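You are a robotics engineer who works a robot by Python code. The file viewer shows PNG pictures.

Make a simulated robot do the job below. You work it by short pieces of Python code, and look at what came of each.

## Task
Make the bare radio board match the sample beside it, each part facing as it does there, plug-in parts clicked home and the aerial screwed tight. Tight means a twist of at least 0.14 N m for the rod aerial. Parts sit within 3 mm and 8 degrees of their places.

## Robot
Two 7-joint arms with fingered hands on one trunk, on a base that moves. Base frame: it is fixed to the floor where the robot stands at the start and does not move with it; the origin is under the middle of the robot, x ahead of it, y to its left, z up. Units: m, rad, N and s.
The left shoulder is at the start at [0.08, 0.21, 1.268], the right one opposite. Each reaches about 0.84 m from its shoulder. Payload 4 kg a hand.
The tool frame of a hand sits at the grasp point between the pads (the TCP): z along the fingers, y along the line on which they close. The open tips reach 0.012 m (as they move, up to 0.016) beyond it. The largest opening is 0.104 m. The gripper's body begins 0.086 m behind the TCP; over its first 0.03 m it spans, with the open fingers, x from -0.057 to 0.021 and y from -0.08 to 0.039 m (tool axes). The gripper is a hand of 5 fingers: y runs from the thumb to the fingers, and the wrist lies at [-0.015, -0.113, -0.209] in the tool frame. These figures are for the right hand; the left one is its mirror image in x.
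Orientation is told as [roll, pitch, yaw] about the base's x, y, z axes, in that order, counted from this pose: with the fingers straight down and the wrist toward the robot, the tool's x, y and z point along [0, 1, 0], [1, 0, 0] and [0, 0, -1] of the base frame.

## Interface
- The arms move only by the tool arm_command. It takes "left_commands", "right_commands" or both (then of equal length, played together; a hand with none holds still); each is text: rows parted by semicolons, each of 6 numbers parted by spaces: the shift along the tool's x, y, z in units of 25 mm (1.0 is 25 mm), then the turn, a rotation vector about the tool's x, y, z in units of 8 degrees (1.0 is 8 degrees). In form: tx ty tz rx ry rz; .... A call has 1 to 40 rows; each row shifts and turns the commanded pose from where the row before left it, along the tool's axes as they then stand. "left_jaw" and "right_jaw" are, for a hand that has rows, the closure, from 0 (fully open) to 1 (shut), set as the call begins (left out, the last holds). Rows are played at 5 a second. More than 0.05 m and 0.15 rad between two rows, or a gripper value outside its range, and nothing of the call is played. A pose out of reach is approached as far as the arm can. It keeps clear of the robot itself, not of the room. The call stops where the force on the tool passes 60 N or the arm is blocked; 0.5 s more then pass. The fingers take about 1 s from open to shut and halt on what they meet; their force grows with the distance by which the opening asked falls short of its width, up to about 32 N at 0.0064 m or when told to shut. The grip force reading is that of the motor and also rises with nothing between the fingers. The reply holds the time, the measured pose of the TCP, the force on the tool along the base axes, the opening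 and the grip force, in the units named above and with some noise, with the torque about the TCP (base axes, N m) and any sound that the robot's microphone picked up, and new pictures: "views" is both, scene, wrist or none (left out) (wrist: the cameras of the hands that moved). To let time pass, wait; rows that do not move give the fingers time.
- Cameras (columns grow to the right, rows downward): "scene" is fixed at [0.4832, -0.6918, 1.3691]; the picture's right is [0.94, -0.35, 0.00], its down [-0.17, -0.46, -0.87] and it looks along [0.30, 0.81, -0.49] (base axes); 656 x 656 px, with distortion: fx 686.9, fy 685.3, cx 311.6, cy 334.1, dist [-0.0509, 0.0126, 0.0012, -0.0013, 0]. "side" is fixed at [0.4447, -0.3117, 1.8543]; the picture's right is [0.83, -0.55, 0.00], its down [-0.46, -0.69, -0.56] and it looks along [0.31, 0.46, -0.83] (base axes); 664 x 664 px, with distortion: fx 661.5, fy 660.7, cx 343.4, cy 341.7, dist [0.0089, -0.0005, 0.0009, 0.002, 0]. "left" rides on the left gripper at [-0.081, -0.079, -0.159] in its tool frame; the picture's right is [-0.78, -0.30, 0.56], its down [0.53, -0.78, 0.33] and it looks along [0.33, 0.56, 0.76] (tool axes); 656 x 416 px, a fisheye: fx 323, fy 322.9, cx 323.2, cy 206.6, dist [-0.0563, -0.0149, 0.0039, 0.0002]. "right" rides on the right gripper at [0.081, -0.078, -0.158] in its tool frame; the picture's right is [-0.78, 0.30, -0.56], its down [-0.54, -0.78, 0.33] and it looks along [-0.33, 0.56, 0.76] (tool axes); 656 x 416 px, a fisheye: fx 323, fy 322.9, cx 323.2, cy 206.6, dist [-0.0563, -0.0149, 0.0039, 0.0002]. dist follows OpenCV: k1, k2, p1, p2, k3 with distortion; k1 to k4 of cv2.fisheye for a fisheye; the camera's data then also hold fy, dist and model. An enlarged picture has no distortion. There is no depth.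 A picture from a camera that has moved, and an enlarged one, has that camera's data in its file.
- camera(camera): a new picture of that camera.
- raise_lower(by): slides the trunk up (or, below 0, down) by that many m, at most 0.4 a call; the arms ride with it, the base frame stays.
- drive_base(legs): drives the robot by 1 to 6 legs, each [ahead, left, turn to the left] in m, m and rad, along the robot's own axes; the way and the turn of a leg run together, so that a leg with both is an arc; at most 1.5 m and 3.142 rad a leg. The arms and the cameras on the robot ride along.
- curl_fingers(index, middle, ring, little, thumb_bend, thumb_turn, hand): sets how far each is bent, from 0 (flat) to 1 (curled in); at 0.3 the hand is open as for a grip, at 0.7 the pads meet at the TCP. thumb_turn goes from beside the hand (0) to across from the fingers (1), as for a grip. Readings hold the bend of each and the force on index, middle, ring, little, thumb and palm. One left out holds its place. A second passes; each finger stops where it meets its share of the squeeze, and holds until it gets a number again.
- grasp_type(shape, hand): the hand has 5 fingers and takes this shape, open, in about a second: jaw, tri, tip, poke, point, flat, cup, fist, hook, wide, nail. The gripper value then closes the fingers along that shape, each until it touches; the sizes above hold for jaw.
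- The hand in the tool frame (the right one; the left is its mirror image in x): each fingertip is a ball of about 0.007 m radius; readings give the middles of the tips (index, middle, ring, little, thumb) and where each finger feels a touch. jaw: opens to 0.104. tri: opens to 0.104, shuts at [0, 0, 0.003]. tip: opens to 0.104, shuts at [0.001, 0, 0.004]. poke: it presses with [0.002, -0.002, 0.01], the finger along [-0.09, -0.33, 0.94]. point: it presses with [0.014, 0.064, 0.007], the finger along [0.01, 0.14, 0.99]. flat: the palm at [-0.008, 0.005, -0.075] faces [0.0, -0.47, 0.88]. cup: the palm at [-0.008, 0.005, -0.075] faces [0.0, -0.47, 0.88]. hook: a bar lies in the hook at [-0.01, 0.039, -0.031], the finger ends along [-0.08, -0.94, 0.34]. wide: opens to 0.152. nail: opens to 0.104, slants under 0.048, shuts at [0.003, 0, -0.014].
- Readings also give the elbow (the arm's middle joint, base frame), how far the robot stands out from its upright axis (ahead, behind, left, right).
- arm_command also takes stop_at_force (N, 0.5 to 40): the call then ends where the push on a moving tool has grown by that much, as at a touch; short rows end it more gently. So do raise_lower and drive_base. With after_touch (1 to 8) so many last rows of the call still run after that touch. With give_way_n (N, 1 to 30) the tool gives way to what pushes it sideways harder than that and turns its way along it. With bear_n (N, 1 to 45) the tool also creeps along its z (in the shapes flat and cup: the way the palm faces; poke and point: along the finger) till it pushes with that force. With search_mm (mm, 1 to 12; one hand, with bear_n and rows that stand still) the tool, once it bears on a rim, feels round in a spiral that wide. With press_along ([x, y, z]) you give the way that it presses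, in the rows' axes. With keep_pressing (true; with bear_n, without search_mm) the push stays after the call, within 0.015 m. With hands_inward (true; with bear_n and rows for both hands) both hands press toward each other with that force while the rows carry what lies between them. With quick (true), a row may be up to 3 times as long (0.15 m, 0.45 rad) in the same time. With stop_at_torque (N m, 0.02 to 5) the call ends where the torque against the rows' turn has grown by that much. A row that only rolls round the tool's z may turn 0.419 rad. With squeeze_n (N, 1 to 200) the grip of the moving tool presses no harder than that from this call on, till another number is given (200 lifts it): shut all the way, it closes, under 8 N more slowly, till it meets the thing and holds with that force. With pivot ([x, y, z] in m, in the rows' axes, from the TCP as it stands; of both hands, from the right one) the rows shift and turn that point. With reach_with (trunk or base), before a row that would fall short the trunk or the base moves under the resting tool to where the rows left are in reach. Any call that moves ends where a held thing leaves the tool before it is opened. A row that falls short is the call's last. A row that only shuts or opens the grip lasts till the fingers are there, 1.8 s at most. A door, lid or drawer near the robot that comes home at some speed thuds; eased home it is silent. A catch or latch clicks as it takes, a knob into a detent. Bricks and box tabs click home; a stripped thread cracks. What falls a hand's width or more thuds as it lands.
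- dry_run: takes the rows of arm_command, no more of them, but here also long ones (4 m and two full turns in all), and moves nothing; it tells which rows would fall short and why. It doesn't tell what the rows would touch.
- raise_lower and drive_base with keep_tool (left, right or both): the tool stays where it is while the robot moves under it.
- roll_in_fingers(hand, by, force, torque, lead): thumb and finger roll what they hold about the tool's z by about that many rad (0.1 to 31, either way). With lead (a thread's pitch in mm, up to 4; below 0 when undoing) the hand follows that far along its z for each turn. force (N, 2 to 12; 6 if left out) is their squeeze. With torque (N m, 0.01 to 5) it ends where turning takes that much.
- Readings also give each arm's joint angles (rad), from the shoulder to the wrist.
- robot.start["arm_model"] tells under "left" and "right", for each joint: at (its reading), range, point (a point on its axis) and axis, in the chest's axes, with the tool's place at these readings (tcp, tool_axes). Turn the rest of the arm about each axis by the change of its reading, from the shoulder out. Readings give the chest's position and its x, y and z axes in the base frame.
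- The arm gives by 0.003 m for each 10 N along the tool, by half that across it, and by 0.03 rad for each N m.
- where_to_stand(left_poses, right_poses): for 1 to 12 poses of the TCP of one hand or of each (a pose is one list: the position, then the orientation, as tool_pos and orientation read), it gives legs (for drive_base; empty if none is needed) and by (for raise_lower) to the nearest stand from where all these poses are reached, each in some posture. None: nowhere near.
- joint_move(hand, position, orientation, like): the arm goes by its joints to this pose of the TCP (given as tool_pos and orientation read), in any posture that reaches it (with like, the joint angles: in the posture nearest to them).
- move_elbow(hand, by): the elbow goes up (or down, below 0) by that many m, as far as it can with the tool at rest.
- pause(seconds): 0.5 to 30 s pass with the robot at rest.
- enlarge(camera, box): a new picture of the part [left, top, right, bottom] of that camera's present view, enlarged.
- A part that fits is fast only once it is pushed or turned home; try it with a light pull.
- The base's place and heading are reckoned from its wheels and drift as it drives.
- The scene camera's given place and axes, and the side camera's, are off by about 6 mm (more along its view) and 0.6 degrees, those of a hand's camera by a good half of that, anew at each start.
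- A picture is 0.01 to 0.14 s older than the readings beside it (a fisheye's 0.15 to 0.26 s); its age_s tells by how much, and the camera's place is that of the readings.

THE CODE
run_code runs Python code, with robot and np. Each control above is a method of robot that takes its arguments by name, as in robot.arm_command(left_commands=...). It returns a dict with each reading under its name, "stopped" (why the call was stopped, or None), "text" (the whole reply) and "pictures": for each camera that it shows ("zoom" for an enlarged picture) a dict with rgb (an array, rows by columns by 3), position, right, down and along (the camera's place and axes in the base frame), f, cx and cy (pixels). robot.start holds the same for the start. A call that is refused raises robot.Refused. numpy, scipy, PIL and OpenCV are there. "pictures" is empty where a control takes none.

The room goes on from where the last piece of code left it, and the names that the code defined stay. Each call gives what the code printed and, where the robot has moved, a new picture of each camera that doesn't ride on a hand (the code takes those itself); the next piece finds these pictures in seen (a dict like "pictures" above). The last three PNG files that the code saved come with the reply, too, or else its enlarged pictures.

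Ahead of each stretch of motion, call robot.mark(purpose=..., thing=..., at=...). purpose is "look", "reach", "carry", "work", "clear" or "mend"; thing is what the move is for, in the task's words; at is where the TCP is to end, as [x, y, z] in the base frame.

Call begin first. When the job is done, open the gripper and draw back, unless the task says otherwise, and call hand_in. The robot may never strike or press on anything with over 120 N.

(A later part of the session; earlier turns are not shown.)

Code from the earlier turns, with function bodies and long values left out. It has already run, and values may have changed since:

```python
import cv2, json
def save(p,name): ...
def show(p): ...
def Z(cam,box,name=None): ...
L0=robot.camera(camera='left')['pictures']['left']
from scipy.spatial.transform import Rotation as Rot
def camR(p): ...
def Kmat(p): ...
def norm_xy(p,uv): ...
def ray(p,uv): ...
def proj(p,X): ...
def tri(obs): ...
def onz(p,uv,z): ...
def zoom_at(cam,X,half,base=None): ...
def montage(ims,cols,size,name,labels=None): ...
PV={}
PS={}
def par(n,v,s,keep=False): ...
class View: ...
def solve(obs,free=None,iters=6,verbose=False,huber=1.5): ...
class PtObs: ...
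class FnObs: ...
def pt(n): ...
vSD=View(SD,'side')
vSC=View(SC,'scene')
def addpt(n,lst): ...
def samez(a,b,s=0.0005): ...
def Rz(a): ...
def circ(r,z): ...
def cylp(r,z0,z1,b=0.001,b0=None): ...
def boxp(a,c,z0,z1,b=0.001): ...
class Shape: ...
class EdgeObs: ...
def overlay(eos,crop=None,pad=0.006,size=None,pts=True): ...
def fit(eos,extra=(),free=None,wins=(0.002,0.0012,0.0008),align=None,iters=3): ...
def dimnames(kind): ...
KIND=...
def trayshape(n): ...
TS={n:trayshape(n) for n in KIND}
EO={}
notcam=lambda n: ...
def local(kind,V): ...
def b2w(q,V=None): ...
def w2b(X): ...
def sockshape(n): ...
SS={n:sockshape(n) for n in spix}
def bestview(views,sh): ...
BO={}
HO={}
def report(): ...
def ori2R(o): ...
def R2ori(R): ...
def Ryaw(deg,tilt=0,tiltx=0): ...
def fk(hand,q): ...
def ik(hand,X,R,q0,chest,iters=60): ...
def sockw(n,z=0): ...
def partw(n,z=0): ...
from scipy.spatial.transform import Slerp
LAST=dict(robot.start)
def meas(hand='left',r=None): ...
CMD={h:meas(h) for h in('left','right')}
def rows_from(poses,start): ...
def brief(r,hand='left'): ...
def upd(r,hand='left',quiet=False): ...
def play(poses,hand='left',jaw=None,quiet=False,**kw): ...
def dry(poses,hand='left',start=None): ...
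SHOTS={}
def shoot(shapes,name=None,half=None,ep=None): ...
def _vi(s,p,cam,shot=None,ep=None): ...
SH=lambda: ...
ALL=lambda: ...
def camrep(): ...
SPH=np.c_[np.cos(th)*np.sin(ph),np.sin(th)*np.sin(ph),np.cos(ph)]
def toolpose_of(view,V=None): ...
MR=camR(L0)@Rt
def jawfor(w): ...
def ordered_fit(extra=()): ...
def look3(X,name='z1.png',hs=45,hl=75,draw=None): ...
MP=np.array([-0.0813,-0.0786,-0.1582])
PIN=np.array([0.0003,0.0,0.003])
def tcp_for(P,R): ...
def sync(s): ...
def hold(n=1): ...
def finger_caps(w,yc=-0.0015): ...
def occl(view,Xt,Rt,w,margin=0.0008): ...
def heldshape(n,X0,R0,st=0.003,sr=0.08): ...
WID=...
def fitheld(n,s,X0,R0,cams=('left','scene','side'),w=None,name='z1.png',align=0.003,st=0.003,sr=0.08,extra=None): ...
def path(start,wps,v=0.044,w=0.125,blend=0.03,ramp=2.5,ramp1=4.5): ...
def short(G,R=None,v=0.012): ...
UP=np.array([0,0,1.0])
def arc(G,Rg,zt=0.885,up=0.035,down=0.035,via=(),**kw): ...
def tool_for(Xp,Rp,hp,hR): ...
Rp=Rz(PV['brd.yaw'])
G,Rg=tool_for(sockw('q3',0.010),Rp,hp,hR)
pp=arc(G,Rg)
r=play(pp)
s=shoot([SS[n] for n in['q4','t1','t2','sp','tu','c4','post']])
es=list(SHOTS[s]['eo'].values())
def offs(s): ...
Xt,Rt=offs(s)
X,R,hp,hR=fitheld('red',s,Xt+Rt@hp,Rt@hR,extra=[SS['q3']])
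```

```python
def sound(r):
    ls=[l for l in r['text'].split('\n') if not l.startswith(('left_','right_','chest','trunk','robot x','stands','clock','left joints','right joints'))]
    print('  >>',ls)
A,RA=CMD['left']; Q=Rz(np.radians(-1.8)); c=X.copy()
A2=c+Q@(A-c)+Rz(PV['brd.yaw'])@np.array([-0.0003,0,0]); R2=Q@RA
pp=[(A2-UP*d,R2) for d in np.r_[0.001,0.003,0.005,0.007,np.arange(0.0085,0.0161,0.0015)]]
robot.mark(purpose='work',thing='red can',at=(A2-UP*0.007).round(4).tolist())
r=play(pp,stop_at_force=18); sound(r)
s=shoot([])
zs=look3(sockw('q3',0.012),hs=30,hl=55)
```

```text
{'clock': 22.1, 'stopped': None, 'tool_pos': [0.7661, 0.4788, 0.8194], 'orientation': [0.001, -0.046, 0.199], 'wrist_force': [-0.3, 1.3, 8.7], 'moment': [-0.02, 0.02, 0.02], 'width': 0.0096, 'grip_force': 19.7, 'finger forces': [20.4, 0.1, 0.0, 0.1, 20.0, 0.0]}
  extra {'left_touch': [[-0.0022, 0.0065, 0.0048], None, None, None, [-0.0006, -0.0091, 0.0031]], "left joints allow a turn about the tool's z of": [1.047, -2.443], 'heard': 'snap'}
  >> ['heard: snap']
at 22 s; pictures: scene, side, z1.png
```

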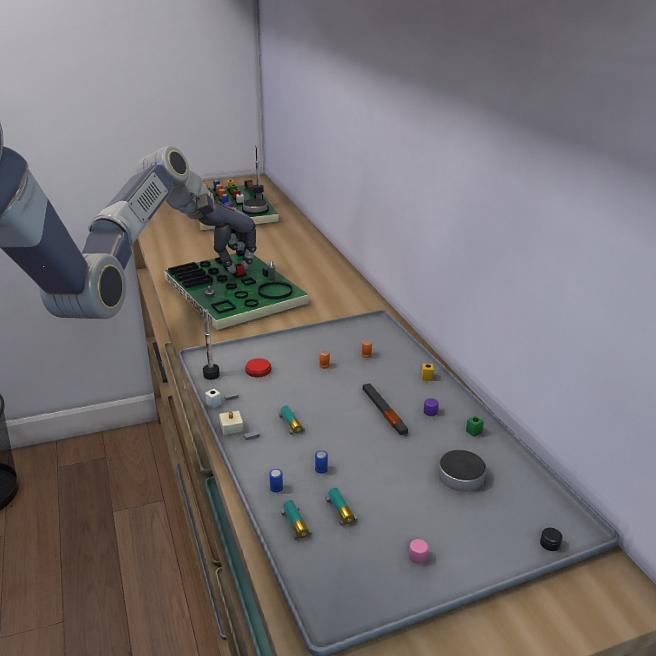

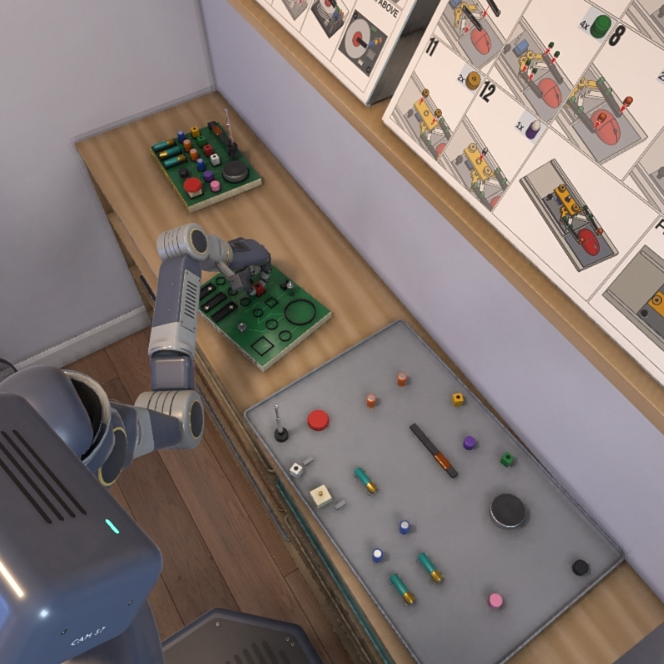

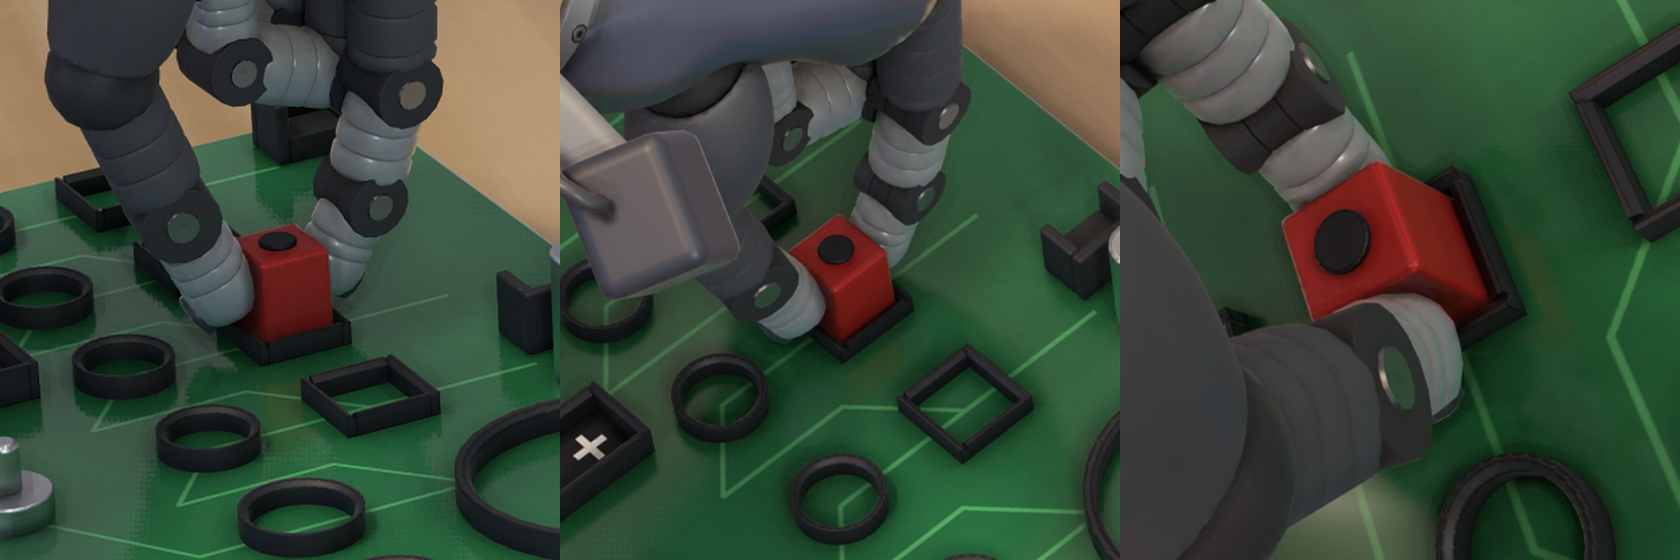

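```python
A,RA=CMD['left']; T=np.r_[A[:2],0.8232]
pp=[(A+(T-A)*f,RA) for f in(0.45,0.8,1,1,1,1)]
r=play(pp); sound(r)
s=shoot([SS[n] for n in['q4','t1','sp','tu']]); 
fit(list(SHOTS[s]['eo'].values()),free=lambda a:a.startswith(s+'.'),align=0.003); Xt,Rt=offs(s)
X,R,_,_=fitheld('red',s,sockw('q3'),Rz(PV['brd.yaw']),extra=[SS['q3']])
print('from socket (board axes, mm)',(w2b(X)-w2b(sockw('q3')))*1e3)
```

```text
{'clock': 23.4, 'stopped': None, 'tool_pos': [0.765, 0.479, 0.8199], 'orientation': [-0.002, -0.034, 0.193], 'wrist_force': [1.9, 3.1, -2.9], 'moment': [0.01, -0.05, 0.01], 'width': 0.0091, 'grip_force': 20.1, 'finger forces': [20.3, 0.1, 0.0, 0.1, 17.0, 0.0]}
  extra {'left_mean force': [2.44, 2.76, -3.89], 'left_touch': [[-0.0021, 0.0068, 0.0033], None, None, None, [-0.0008, -0.009, 0.0027]], 'right_mean force': [0.04, 0.06, -0.19], "left joints allow a turn about the tool's z of": [1.047, -2.443]}
  >> []
shot [0.7661 0.4783 0.8197] actual-cmd mm [-0.7 -1.5 -3.5] rot [ 0.06  0.01 -0.08]
held red base [0.7689 0.4772 0.8018] tilt/yaw [ 4.6 -3.   8.8] in tool mm [-1.6  1.8 17.9] sd [np.float64(0.12), np.float64(0.17), np.float64(0.19)] [np.float64(0.7), np.float64(0.7), np.float64(0.9)]
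from socket (board axes, mm) [ 1.198   1.3843 -0.2921]
at 23 s; pictures: scene, side, z1.png
```

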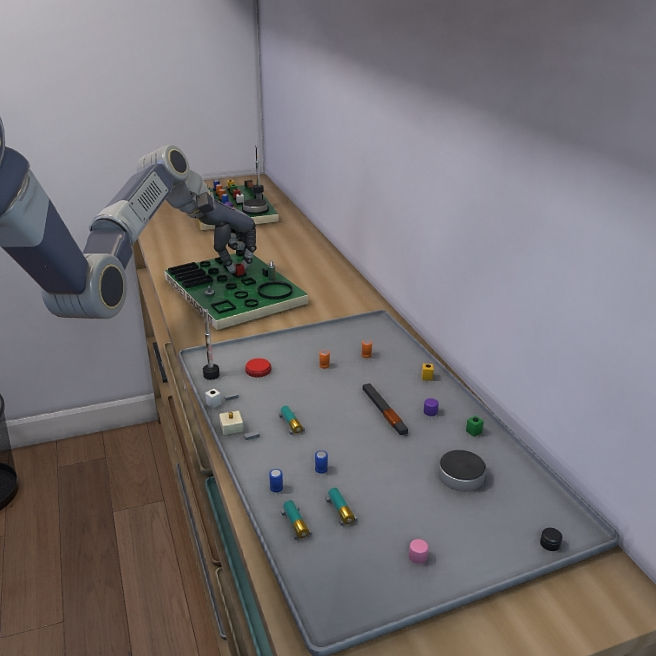

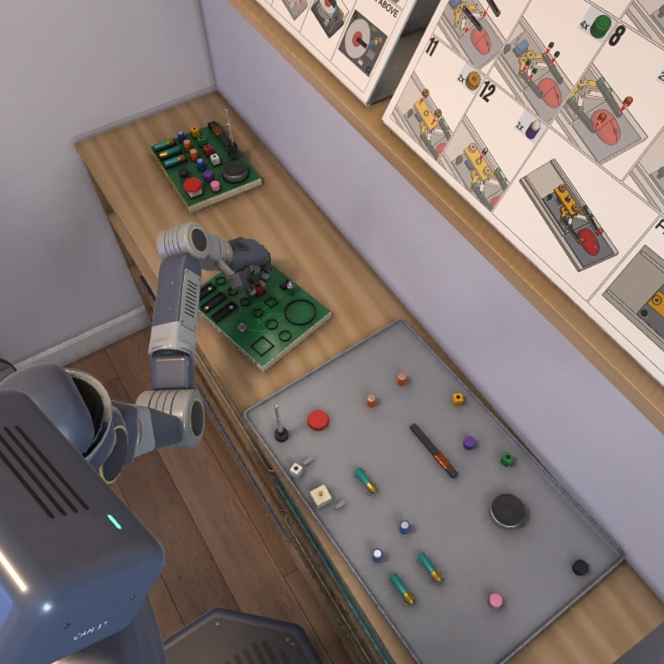

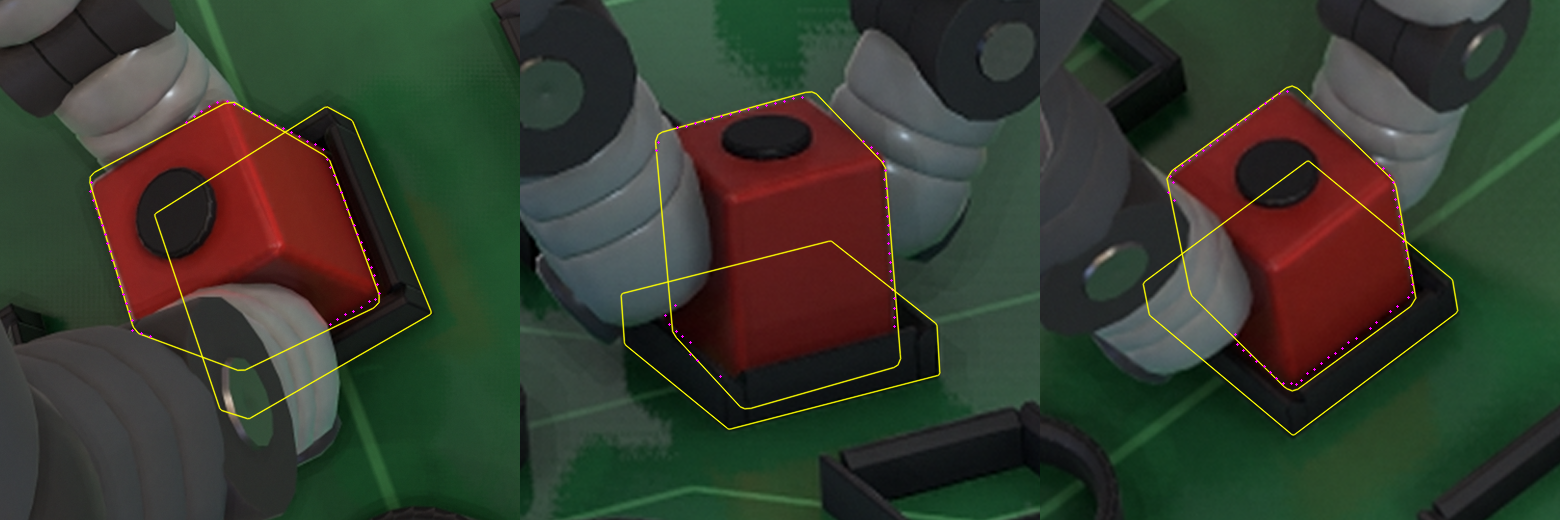

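```python
for k in list(SHOTS):
    if k in('S5','S6'): SHOTS[k]['eo']={}
DONE=['red']; TIPO=[]
par('tip.ri',0.007,0.0003); par('tip.rt',0.0077,0.0003)
def tipobs(s,cams=('left','scene')):
    v=SHOTS[s]['view']; tips=np.array(SHOTS[s]['r']['left_fingertips']); out=[]
    for i,rn,d,nl in[(0,'tip.ri',(0,-.6,.8),(0,.8,.6)),(4,'tip.rt',(0,.45,.9),(0,-.9,.45))]:
        ns=[par(f'T{s}_{i}.{a}',tips[i][k],0.0004) for k,a in enumerate('xyz')]
        def fn(V,ns=ns,rn=rn):
            Xt,Rt=toolpose_of(v,V); return Xt+Rt@np.array([V[a] for a in ns])+V[rn]*SPH
        sh=Shape('tip',fn,ns+[rn]+[f'{s}.{a}{k}' for a in 'tr' for k in range(3)]); Xt,Rt=toolpose_of(v); c=Xt+Rt@tips[i]
        keep=lambda p,N,X,c=c,d=Rt@np.array(d),nl=Rt@np.array(nl):((X-c)@d>0.0007)&((X-c)@nl<0.003)
        for cam in cams:
            base={'left':v,'scene':vSC,'side':vSD}[cam]
            out.append(EdgeObs(View(zoom_at(cam,c,32,base.cal()),cam,s if cam=='left' else None),sh,keep=keep,minG=0.7,step=0.0008,sig=0.0003))
    return out
ALL=lambda:list(BO.values())+list(EO.values())+list(HO.values())+SH()+TIPO
def visible(n_list,shapes):
    """shapes in the free part of the hand camera's picture"""
    X,R=meas(); p=dict(L0); p.update(position=X+R@MP,right=(MR@R.T)[0],down=(MR@R.T)[1],along=(MR@R.T)[2]); out=[]
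    for n in n_list:
        uv=proj(p,shapes[n].fn(PV)); lo,hi=uv.min(0),uv.max(0)
        if lo[0]>372-0.0 or (hi[1]<170 and lo[0]>290) or (lo[1]>345 and lo[0]>200):
            if lo[1]>8 and hi[1]<408 and np.hypot(hi[0]-323,max(abs(hi[1]-207),abs(lo[1]-207)))<315: out.append((np.linalg.norm(shapes[n].fn(PV).mean(0)-X),n))
    return [shapes[n] for d,n in sorted(out)]
def trayleft(excl=()): return [n for n in KIND if n not in DONE and n not in excl and n not in('spk','nut')]
def reach(n,Rg,zp,opening,P=None,release=True,**kw):
    P=partw(n,zp) if P is None else P; G=tcp_for(P,Rg)
    pp=(hold(1) if release else [])+arc(G,Rg,**kw); pp+=pp[-1:]
    r=robot.dry_run(left_commands=rows_from(pp,CMD['left'])); assert r['text'].startswith('every row'),r['text']
    robot.mark(purpose='reach',thing=NAME[n],at=G.round(4).tolist())
    r=play(pp,jaw=jawfor(opening)); sound(r); print('elbow',r['left_elbow'],r['left_joint angles'],'tips',r['left_fingertips'][0],r['left_fingertips'][4]); return r
def check_pick(n,zp,tips=True,full=False,cams=('left','scene')):
    s=shoot(visible(trayleft([n]),TS)[:4]); es=list(SHOTS[s]['eo'].values()); v=SHOTS[s]['view']
    Xt,Rt=toolpose_of(v); e=EdgeObs(View(zoom_at('left',TS[n].fn(PV).mean(0),55 if KIND[n] not in('spk','fer','bat','dial') else 90,v.cal()),'left',s),TS[n]); e.keep=occl(e.v,Xt,Rt,LAST['left_width']+0.001,0.002)
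    SHOTS[s]['eo'][n]=e; es.append(e)
    to=tipobs(s,cams) if tips else []
    fit(es,free=lambda a:a.startswith(s+'.'),align=0.003)
    if tips: TIPO.extend(to)
    if full: ordered_fit()
    Xt,Rt=offs(s); d=Rt.T@(partw(n,zp)-Xt)-PIN; print('part minus pinch, tool mm',(d*1e3).round(1))
    montage([overlay([e],True,size=260,pad=0.008) for e in es+to],5,260,'z2.png',[e.sh.name for e in es+to])
    return s,d
NAME={'red':'red can','grn':'green can','yel':'yellow can','wht':'white can','or1':'orange capacitor','or2':'orange capacitor','bl1':'blue capacitor','bl2':'blue capacitor','pur':'purple part','pink':'pink part','spk':'speaker','knob':'black knob','dial':'red dial','nut':'rod aerial','tun':'tuner block','bat1':'battery','bat2':'battery','bat3':'battery','fer':'ferrite bar'}
Rg=Ryaw(np.degrees(PV['grn.yaw']),0,-3.5)
A=CMD['left'][0]; G=tcp_for(partw('grn',0.0152),Rg)
r=reach('grn',Rg,0.0152,0.026,via=[((0.78,0.42,0.885),None),((0.925,-0.03,0.875),None)])
s,d=check_pick('grn',0.0152,full=True); camrep()
zs=look3(partw('grn',0.03),hs=60)
```

```text
{'clock': 30.4, 'stopped': None, 'tool_pos': [0.942, -0.0823, 0.8031], 'orientation': [0.001, -0.061, 0.215], 'wrist_force': [-0.2, 0.6, 0.3], 'moment': [0.0, -0.03, -0.01], 'width': 0.0273, 'grip_force': 0.1, 'finger forces': [0.0, 0.1, 0.1, 0.0, 0.0, 0.1]}
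  extra {"left joints allow a turn about the tool's z of": [1.571, -0.698]}
  >> []
elbow [0.5528, 0.0502, 0.9664] [-0.319, 0.787, -0.236, 0.866, -0.328, -1.115, 0.815] tips [-0.0002, 0.0201, 0.0037] [-0.0004, -0.0208, 0.0032]
shot [ 0.9432 -0.0841  0.8039] actual-cmd mm [ 1.2 -1.9  0.3] rot [ 0.09  0.06 -0.22]
part minus pinch, tool mm [ 3.3 -1.1  1. ]
side [ 9.2206 -0.3014 -7.4728] [-0.2027  0.1875 -0.4074]
scene [2.7999 2.8516 5.4918] [ 0.594   0.3566 -0.1064]
left [-1.8421  1.4241  3.987 ] [ 0.0518  0.0714 -0.1765]
S0 [ 1.1016 -0.1959  0.8837] [ 0.0495 -0.0687  0.0286]
S1 [-0.5083  0.0407 -0.6282] [ 0.0409  0.0048 -0.0262]
S2 [-0.9043  0.6591 -0.4194] [0.0164 0.0817 0.0037]
S3 [-0.2359 -0.5844 -0.4685] [-0.0559  0.0182  0.0333]
S4 [-0.1893  0.7702  0.678 ] [ 0.0045  0.0273 -0.0852]
S5 [0. 0. 0.] [0. 0. 0.]
S6 [ 1.4437 -1.041   0.5881] [-0.0445 -0.0801  0.0421]
S7 [ 0.7072 -0.3969 -0.2548] [-0.011  -0.0929 -0.0125]
at 30 s; pictures: scene, side, z2.png, z1.png
```

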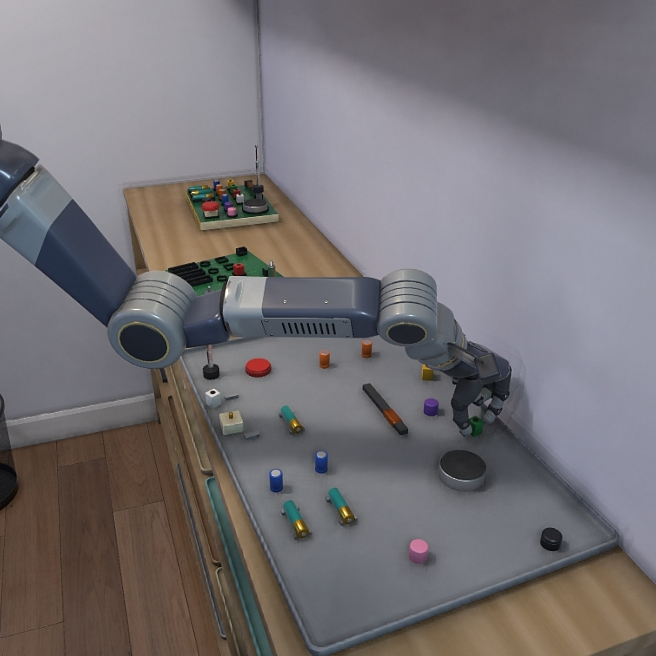

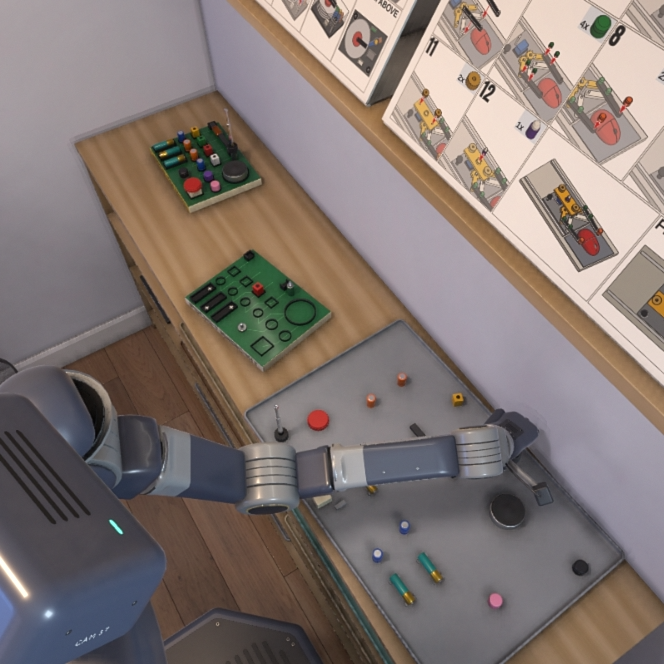

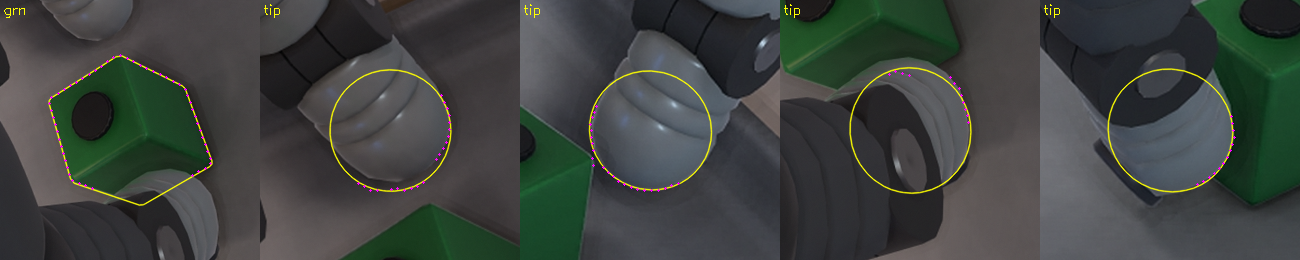

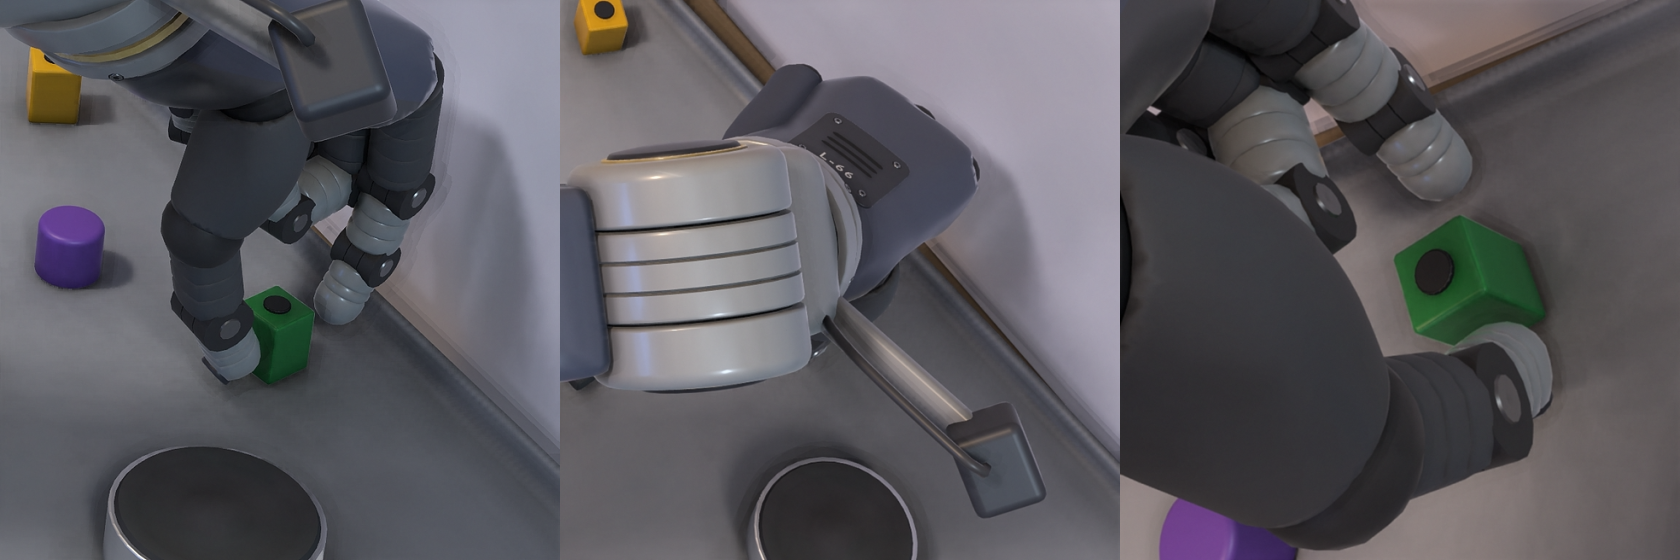

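```python
Xt,Rt=toolpose_of(SHOTS[s]['view'])
ti=np.array([PV[f'T{s}_0.{a}'] for a in 'xyz']); tt=np.array([PV[f'T{s}_4.{a}'] for a in 'xyz']); print(ti,tt,PV['tip.ri'],PV['tip.rt'])
print('can in tool',Rt.T@(partw('grn',0.0152)-Xt)); report()
for k,sh in SHOTS.items():
    v=sh['view']; Xs,Rs=toolpose_of(v); Rp_=v.R0.T@MR; print(k,'fit',Xs,'pic-fit',((v.o0-Rp_@MP-Xs)*1e3).round(1),'read-fit',((sh['tool'][0]-Xs)*1e3).round(1))
```

```text
[-0.0001  0.0201  0.0039] [-0.0005 -0.0209  0.003 ] 0.006984318889144609 0.007313128544283519
can in tool [ 0.0036 -0.0011  0.004 ]
cap 7.93 25.16; tr 10.04 18.16; spk 28.14 18.05; knob 10.96 16.2; dial 19.64 11.33; nut 12.31 13.63; can 15.75 20.86; tun 27.64 17.59; bat 6.94 48.88; fer 12.68 117.38; 
tray.z 0.7846005013454446 brd [np.float64(0.7492), np.float64(0.4513), np.float64(0.8013), np.float64(0.202)] 11.571662036285222 0.18228415703016831 0.23834044248374364
or1 0.8128 0.1436 0.0; or2 0.8863 0.1486 0.0; bl1 0.7228 -0.078 -0.0; bl2 0.6598 -0.0905 0.0; yel 0.9457 0.0582 -25.2; grn 0.9416 -0.0808 12.5; red 0.797 -0.1622 -15.7; wht 0.6287 0.1048 22.4; pur 0.9084 -0.0201 0.0; pink 0.77 -0.246 0.0; spk 0.8805 -0.1501 -0.0; knob 0.915 -0.282 -0.0; dial 0.7134 0.1683 0.0; nut 0.6427 0.1794 -0.0; tun 0.6391 0.0433 -4.6; bat1 0.7182 0.025 -87.0; bat2 0.7192 -0.151 -89.8; bat3 0.6633 -0.1525 -88.6; fer 0.8496 0.0067 -88.6; 
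c1 -13.51 98.59; c2 -13.55 59.63; c3 -13.55 20.68; c4 -13.57 -18.32; q1 22.52 98.69; q2 22.5 59.74; q3 22.49 20.78; q4 22.45 -18.28; t1 -13.58 -59.3; t2 -13.58 -98.25; sp 46.39 -77.26; tu -60.47 -84.19; h1 -59.49 98.7; h2 -59.5 64.78; h3 -59.51 30.76; f1 70.55 105.49; f2 70.45 -8.11; post 66.22 -29.53; pot -59.76 -24.57; 
S0 fit [0.7633 0.1854 1.0696] pic-fit [-0.1  0.8  1.4] read-fit [-0.4 -0.3  1.2]
S1 fit [0.7619 0.185  0.9957] pic-fit [ 0.3 -0.3 -0.7] read-fit [-0.   1.2 -0.8]
S2 fit [ 0.7975 -0.165   0.8261] pic-fit [ 0.1 -1.2 -0.7] read-fit [-0.4 -0.1  0.1]
S3 fit [ 0.794  -0.1597  0.8034] pic-fit [-0.3  0.4 -0.8] read-fit [-0.   0.2 -0.3]
S4 fit [0.7663 0.4797 0.8275] pic-fit [ 0.3 -0.9  0.6] read-fit [ 0.5 -1.2 -0.7]
S5 fit [0.7671 0.4797 0.8195] pic-fit [0. 0. 0.] read-fit [-1.  -0.9 -0.1]
S6 fit [0.7661 0.4783 0.8197] pic-fit [-1.1  1.6  1. ] read-fit [-1.1  0.7  0.2]
S7 fit [ 0.9432 -0.0841  0.8039] pic-fit [-0.1  1.1  0.2] read-fit [-1.2  1.8 -0.8]
at 30 s; pictures: none, as the robot has not moved
```

```python
def grip(n,d=None,gain=0.75,squeeze=20,cams=('left','scene'),R0=None,w=None):
    if d is not None:
        A,RA=CMD['left']; dd=RA@np.array([d[0],d[1]*0.6,0]); dd[2]=0
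        play([(A+gain*dd,RA)],quiet=True)
    r=play(hold(),jaw=1.0,squeeze_n=squeeze); sound(r)
    s=shoot(visible(trayleft([n]),TS)[:2]); es=list(SHOTS[s]['eo'].values())
    if es: fit(es,free=lambda a:a.startswith(s+'.'),align=0.003)
    offs(s)
    X,R,hp,hR=fitheld(n,s,partw(n),Rz(PV[n+'.yaw']) if R0 is None else R0,cams=cams,w=w)
    return hp,hR
hp,hR=grip('grn',d)
```

```text
{'clock': 32.4, 'stopped': None, 'tool_pos': [0.9418, -0.08, 0.8036], 'orientation': [0.001, -0.063, 0.214], 'wrist_force': [0.1, 0.0, 0.4], 'moment': [0.01, 0.01, 0.01], 'width': 0.0103, 'grip_force': 19.7, 'finger forces': [19.0, 0.1, 0.0, 0.0, 19.1, 0.0]}
  extra {'left_mean force': [0.2, -0.21, 0.07], 'left_touch': [[-0.0012, 0.0073, 0.0032], None, None, None, [0.0007, -0.0089, 0.0034]], 'right_mean force': [-0.24, -0.17, 0.18], "left joints allow a turn about the tool's z of": [1.571, -0.698]}
  >> []
shot [ 0.9401 -0.0794  0.8045] actual-cmd mm [-1.   0.6  0.9] rot [ 0.13  0.04 -0.13]
held grn base [ 0.9456 -0.0766  0.7813] tilt/yaw [-3.4  0.  10.6] in tool mm [ 1.5  4.6 23.5] sd [np.float64(0.33), np.float64(0.34), np.float64(0.38)] [np.float64(1.0), np.float64(1.7), np.float64(1.5)]
at 32 s; pictures: scene, side, z1.png
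```

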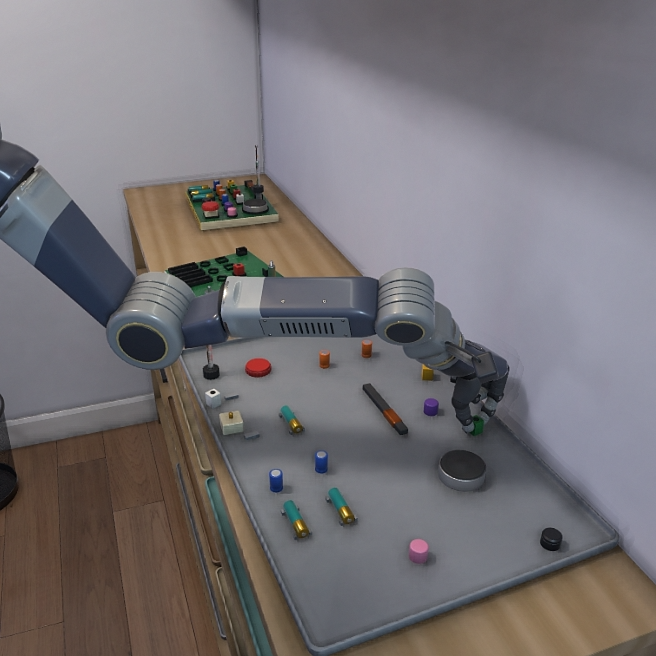

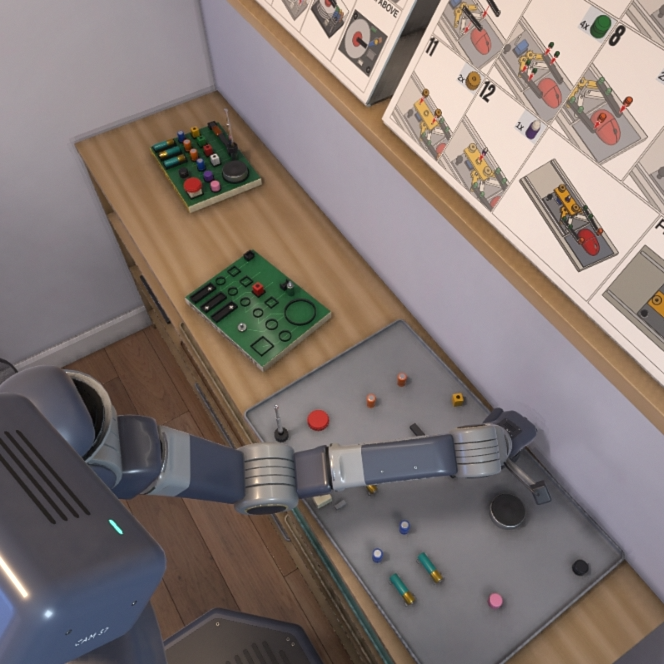

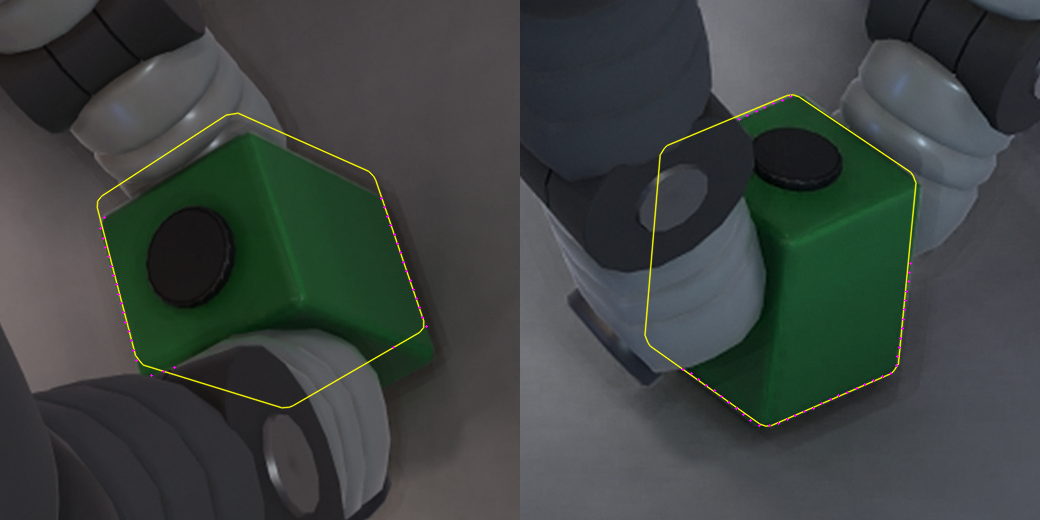

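```python
def occl(view,Xt,Rt,w,margin=0.0006):
    S=finger_caps(w); C=S[:,:3]@Rt.T+Xt; o=view.pose()[1]
    def keep(p,N,X):
        d=X-o; L=np.linalg.norm(d,axis=1); d=d/L[:,None]; t=np.minimum((C-o)@d.T,L[None]-0.004)
        dist=np.linalg.norm(o+t[...,None]*d[None]-C[:,None],axis=-1)
        return (dist>S[:,3:]+margin).all(0)
    return keep
# top marks measured on the tray parts
par('dot.r',0.0039,0.001);par('dot.h',0.0009,0.001);par('disc.r',0.0057,0.001);par('disc.h',0.0002,0.001)
def marklocal(k,V):
    if k=='can': return np.vstack([circ(V['dot.r'],V['can.h']),circ(V['dot.r'],V['can.h']+V['dot.h'])])
    if k=='cap': return circ(V['disc.r'],V['cap.h']+V['disc.h'])
    if k=='spk': return circ(V['spk.c'],V['spk.h'])
mk=[]
for n in['yel','grn','red','wht','or1','or2','bl1','bl2']:
    sh=Shape(n,lambda V,n=n:marklocal(KIND[n],V)+[V[n+'.x'],V[n+'.y'],V['tray.z']],['dot.r','dot.h','disc.r','disc.h'])
    for e in ALL():
        if e.sh is TS[n]: mk.append(EdgeObs(e.v,sh))
fit(mk,free=['dot.r','dot.h','disc.r','disc.h'],wins=(0.0008,0.0005)); print([round(PV[a]*1e3,2) for a in['dot.r','dot.h','disc.r','disc.h']])
HV={}
def fitheld(n,s,X0,R0,cams=('left','scene','side'),w=None,name='z1.png',align=0.003,st=0.003,sr=0.06,extra=None,floor=None,zmin=None,prior=None):
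    Xt,Rt=toolpose_of(SHOTS[s]['view']); sh=heldshape(n,X0,R0,st,sr); es=[]; groups=[]; k=KIND[n]; ex=[]
    if floor is not None: PS['H.t2']=0.0003; PS['H.r0']=PS['H.r1']=0.02
    ml=marklocal(k,PV); ms=None
    if ml is not None: ms=Shape('mark',lambda V:ml@sh.pose(V)[1].T+sh.pose(V)[0],sh.names)
    for cam in cams:
        base={'left':SHOTS[s]['view'],'scene':vSC,'side':vSD}[cam]; uv=base.proj(sh.fn(PV)); h=max(32,(uv.max(0)-uv.min(0)).max()/2+22)
        if (n,s,cam) not in HV: HV[n,s,cam]=View(zoom_at(cam,sh.fn(PV).mean(0)-[0,0,0.003],h,base.cal()),cam,s if cam=='left' else None)
        v=HV[n,s,cam]; k0=occl(v,Xt,Rt,w or WID[k]); kp=k0
        if zmin is not None: kp=lambda p,N,X,k0=k0:k0(p,N,X)&(X[:,2]>zmin)
        if k=='spk': kp=lambda p,N,X,k1=kp:k1(p,N,X)&(X[:,2]<X0[2]+0.012)
        g=[EdgeObs(v,sh,keep=kp,step=0.0008,minG=0.6)]+([EdgeObs(v,ms,keep=k0,step=0.0008,minG=0.8)] if ms else []); groups.append(g); es+=g
    if prior is not None:
        hp0,sg=prior; ex=[FnObs(lambda V:(Rt.T@(sh.pose(V)[0]-Xt)-hp0)/sg,sh.names)]
    fr=lambda a:a.startswith('H.')
    for g in groups:
        g[0].align(align)
        for e in g[1:]: e.off=g[0].off.copy()
    for e in es: e.robust0=False; e.find(0.0015)
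    solve(es+ex,fr,3)
    for e in es: e.robust0=True
    sd=fit(es,ex,free=fr,wins=(0.0012,0.0008,0.0006))
    X,R=sh.pose(PV)
    ims=[overlay(g+[EdgeObs(g[0].v,x) for x in(extra or [])],True,size=440,pad=0.006) for g in groups]; montage(ims,len(ims),440,name)
    print('held',n,'base',X,'tilt/yaw',np.degrees(Rot.from_matrix(R).as_euler('xyz')).round(1),'in tool mm',(Rt.T@(X-Xt)*1e3).round(1),'sd',[round(sd[f'H.t{i}']*1e3,2) for i in range(3)],[float(round(np.degrees(sd[f'H.r{i}']),1)) for i in range(3)])
    return X,R,Rt.T@(X-Xt),Rt.T@R
s=list(SHOTS)[-1]
X,R,hp,hR=fitheld('grn',s,partw('grn'),Rz(PV['grn.yaw']),cams=('left','scene'),floor=True)
```

```text
[np.float64(3.85), np.float64(0.84), np.float64(5.78), np.float64(-0.08)]
held grn base [ 0.942  -0.0786  0.7849] tilt/yaw [-0.4 -1.1 12.3] in tool mm [ 0.3  0.9 19.7] sd [np.float64(0.15), np.float64(0.17), np.float64(0.2)] [0.5, 0.6, 1.1]
at 32 s; pictures: z1.png
```

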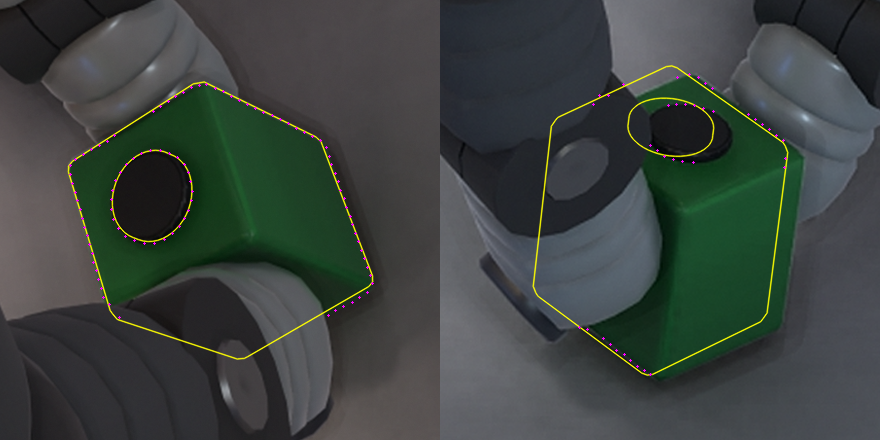

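```python
import inspect
_fit0=fit
def fitheld(n,s,X0,R0,cams=('left','scene','side'),w=None,name='z1.png',align=0.003,st=0.003,sr=0.06,extra=None,floor=None,zmin=None,prior=None):
    Xt,Rt=toolpose_of(SHOTS[s]['view']); sh=heldshape(n,X0,R0,st,sr); es=[]; groups=[]; k=KIND[n]; ex=[]
    if floor is not None: PS['H.t2']=0.0003; PS['H.r0']=PS['H.r1']=0.025
    ml=marklocal(k,PV); ms=None
    if ml is not None: ms=Shape('mark',lambda V:ml@sh.pose(V)[1].T+sh.pose(V)[0],sh.names)
    for cam in cams:
        base={'left':SHOTS[s]['view'],'scene':vSC,'side':vSD}[cam]; uv=base.proj(sh.fn(PV)); h=max(32,(uv.max(0)-uv.min(0)).max()/2+22)
        if (n,s,cam) not in HV: HV[n,s,cam]=View(zoom_at(cam,sh.fn(PV).mean(0)-[0,0,0.003],h,base.cal()),cam,s if cam=='left' else None)
        v=HV[n,s,cam]; k0=occl(v,Xt,Rt,w or WID[k]); kp=k0
        if zmin is not None: kp=lambda p,N,X,k0=k0:k0(p,N,X)&(X[:,2]>zmin)
        if k=='spk': kp=lambda p,N,X,k1=kp:k1(p,N,X)&(X[:,2]<X0[2]+0.012)
        g=[EdgeObs(v,sh,keep=kp,step=0.0008,minG=0.6)]+([EdgeObs(v,ms,keep=k0,step=0.0008,minG=0.8)] if ms else []); groups.append(g); es+=g
    ex=[e for e in SHOTS[s]['eo'].values() if len(e.I)]
    fr=lambda a:a.startswith('H.') or a.startswith(s+'.')
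    for g in groups:
        if len(g)>1:
            # align hull and mark together
            g[1].align(align); g[0].align(align)
            if np.linalg.norm(g[1].off-g[0].off)>0.001*g[0].ppm: print('  (align differs)',g[0].v.cam,g[0].off/g[0].ppm*1e3,g[1].off/g[0].ppm*1e3)
            g[1].off=g[0].off.copy()
        else: g[0].align(align)
    for e in es: e.robust0=False; e.find(0.0012)
    solve(es+ex,fr,3)
    for e in es: e.robust0=True
    sd=fit(es,ex,free=fr,wins=(0.0012,0.0008,0.0006))
    X,R=sh.pose(PV); Xt,Rt=toolpose_of(SHOTS[s]['view'])
    ims=[overlay(g+[EdgeObs(g[0].v,x) for x in(extra or [])],True,size=440,pad=0.006) for g in groups]; montage(ims,len(ims),440,name)
    print('held',n,'base',X,'tilt/yaw',np.degrees(Rot.from_matrix(R).as_euler('xyz')).round(1),'in tool mm',(Rt.T@(X-Xt)*1e3).round(1),'sd',[float(round(sd[f'H.t{i}']*1e3,2)) for i in range(3)],[float(round(np.degrees(sd[f'H.r{i}']),1)) for i in range(3)])
    return X,R,Rt.T@(X-Xt),Rt.T@R
X,R,hp,hR=fitheld('grn',s,partw('grn'),Rz(PV['grn.yaw']),cams=('left','scene'),floor=True,name='z3.png')
FILLED=['q3']
def freesocks(excl=()): return [k for k in SS if k not in FILLED and k not in excl and k not in('post','f1','f2','pot','h1','h2','h3')]
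def upright(Rt,hR,Rp,round_):
    """tool attitude that sets the part as Rp; for round parts keep the wanted tool yaw"""
    return Rp@hR.T
def carry(n,P,Rp,hp,hR,sock,cams=('left','scene','side'),w=None,**kw):
    G,Rg=tool_for(P,Rp,hp,hR); pp=arc(G,Rg,**kw); pp+=pp[-1:]
    r=robot.dry_run(left_commands=rows_from(pp,CMD['left'])); assert r['text'].startswith('every row'),r['text']
    robot.mark(purpose='carry',thing=NAME[n],at=G.round(4).tolist())
    r=play(pp); sound(r); print('elbow',r['left_elbow'],r['left_joint angles'])
    return hovercheck(n,hp,hR,sock,cams,w)
def hovercheck(n,hp,hR,sock,cams=('left','scene','side'),w=None,**kw):
    s=shoot(visible(freesocks([sock]),SS)[:4]); es=list(SHOTS[s]['eo'].values())
    if es:
        for e in es: e.align(0.003); e.find(0.0015); e.robust0=False
        solve(es,lambda a:a.startswith(s+'.'),3)
        for e in es: e.robust0=True
        fit(es,free=lambda a:a.startswith(s+'.'),wins=(0.001,0.0007))
        montage([overlay([e],True,size=220,pad=0.005) for e in es],4,220,'z2.png',[e.sh.name for e in es])
    Xt,Rt=offs(s)
    X,R,hp,hR=fitheld(n,s,Xt+Rt@hp,Rt@hR,cams=cams,w=w,extra=[SS[sock]] if sock in SS else None,**kw)
    if sock in SS: print('from socket (board axes, mm)',((w2b(X)-w2b(sockw(sock)))*1e3).round(2),'board yaw',round(np.degrees(PV['brd.yaw']),1))
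    return X,R,hp,hR
X,R,hp,hR=carry('grn',sockw('q2',0.0095),Rz(PV['brd.yaw']),hp,hR,'q2')
```

```text
held grn base [ 0.943  -0.0798  0.7847] tilt/yaw [-0.3 -0.4 11.1] in tool mm [ 0.2  0.4 19.4] sd [0.25, 0.32, 0.28] [0.5, 0.5, 1.1]
{'clock': 37.7, 'stopped': None, 'tool_pos': [0.7572, 0.5116, 0.8307], 'orientation': [0.008, -0.055, 0.222], 'wrist_force': [0.4, 0.2, -0.4], 'moment': [-0.01, -0.03, -0.04], 'width': 0.0103, 'grip_force': 20.5, 'finger forces': [18.2, 0.0, 0.1, 0.1, 18.1, 0.0]}
  extra {'left_touch': [[-0.0013, 0.0075, 0.0036], None, None, None, [0.0001, -0.0088, 0.0026]], "left joints allow a turn about the tool's z of": [0.873, -2.443]}
  >> []
elbow [0.4853, 0.2441, 0.9536] [0.86, 0.719, 0.202, 1.068, 0.375, -1.285, -0.845]
shot [0.7572 0.5121 0.8295] actual-cmd mm [-0.7 -1.6 -0.6] rot [ 0.08 -0.01 -0.01]
held grn base [0.7583 0.5119 0.8112] tilt/yaw [-0.1  0.2 11.4] in tool mm [-0.6 -0.  18.1] sd [0.08, 0.15, 0.12] [0.5, 0.4, 0.9]
from socket (board axes, mm) [-1.43 -2.24  9.87] board yaw 11.6
at 38 s; pictures: scene, side, z3.png, z2.png, z1.png
```

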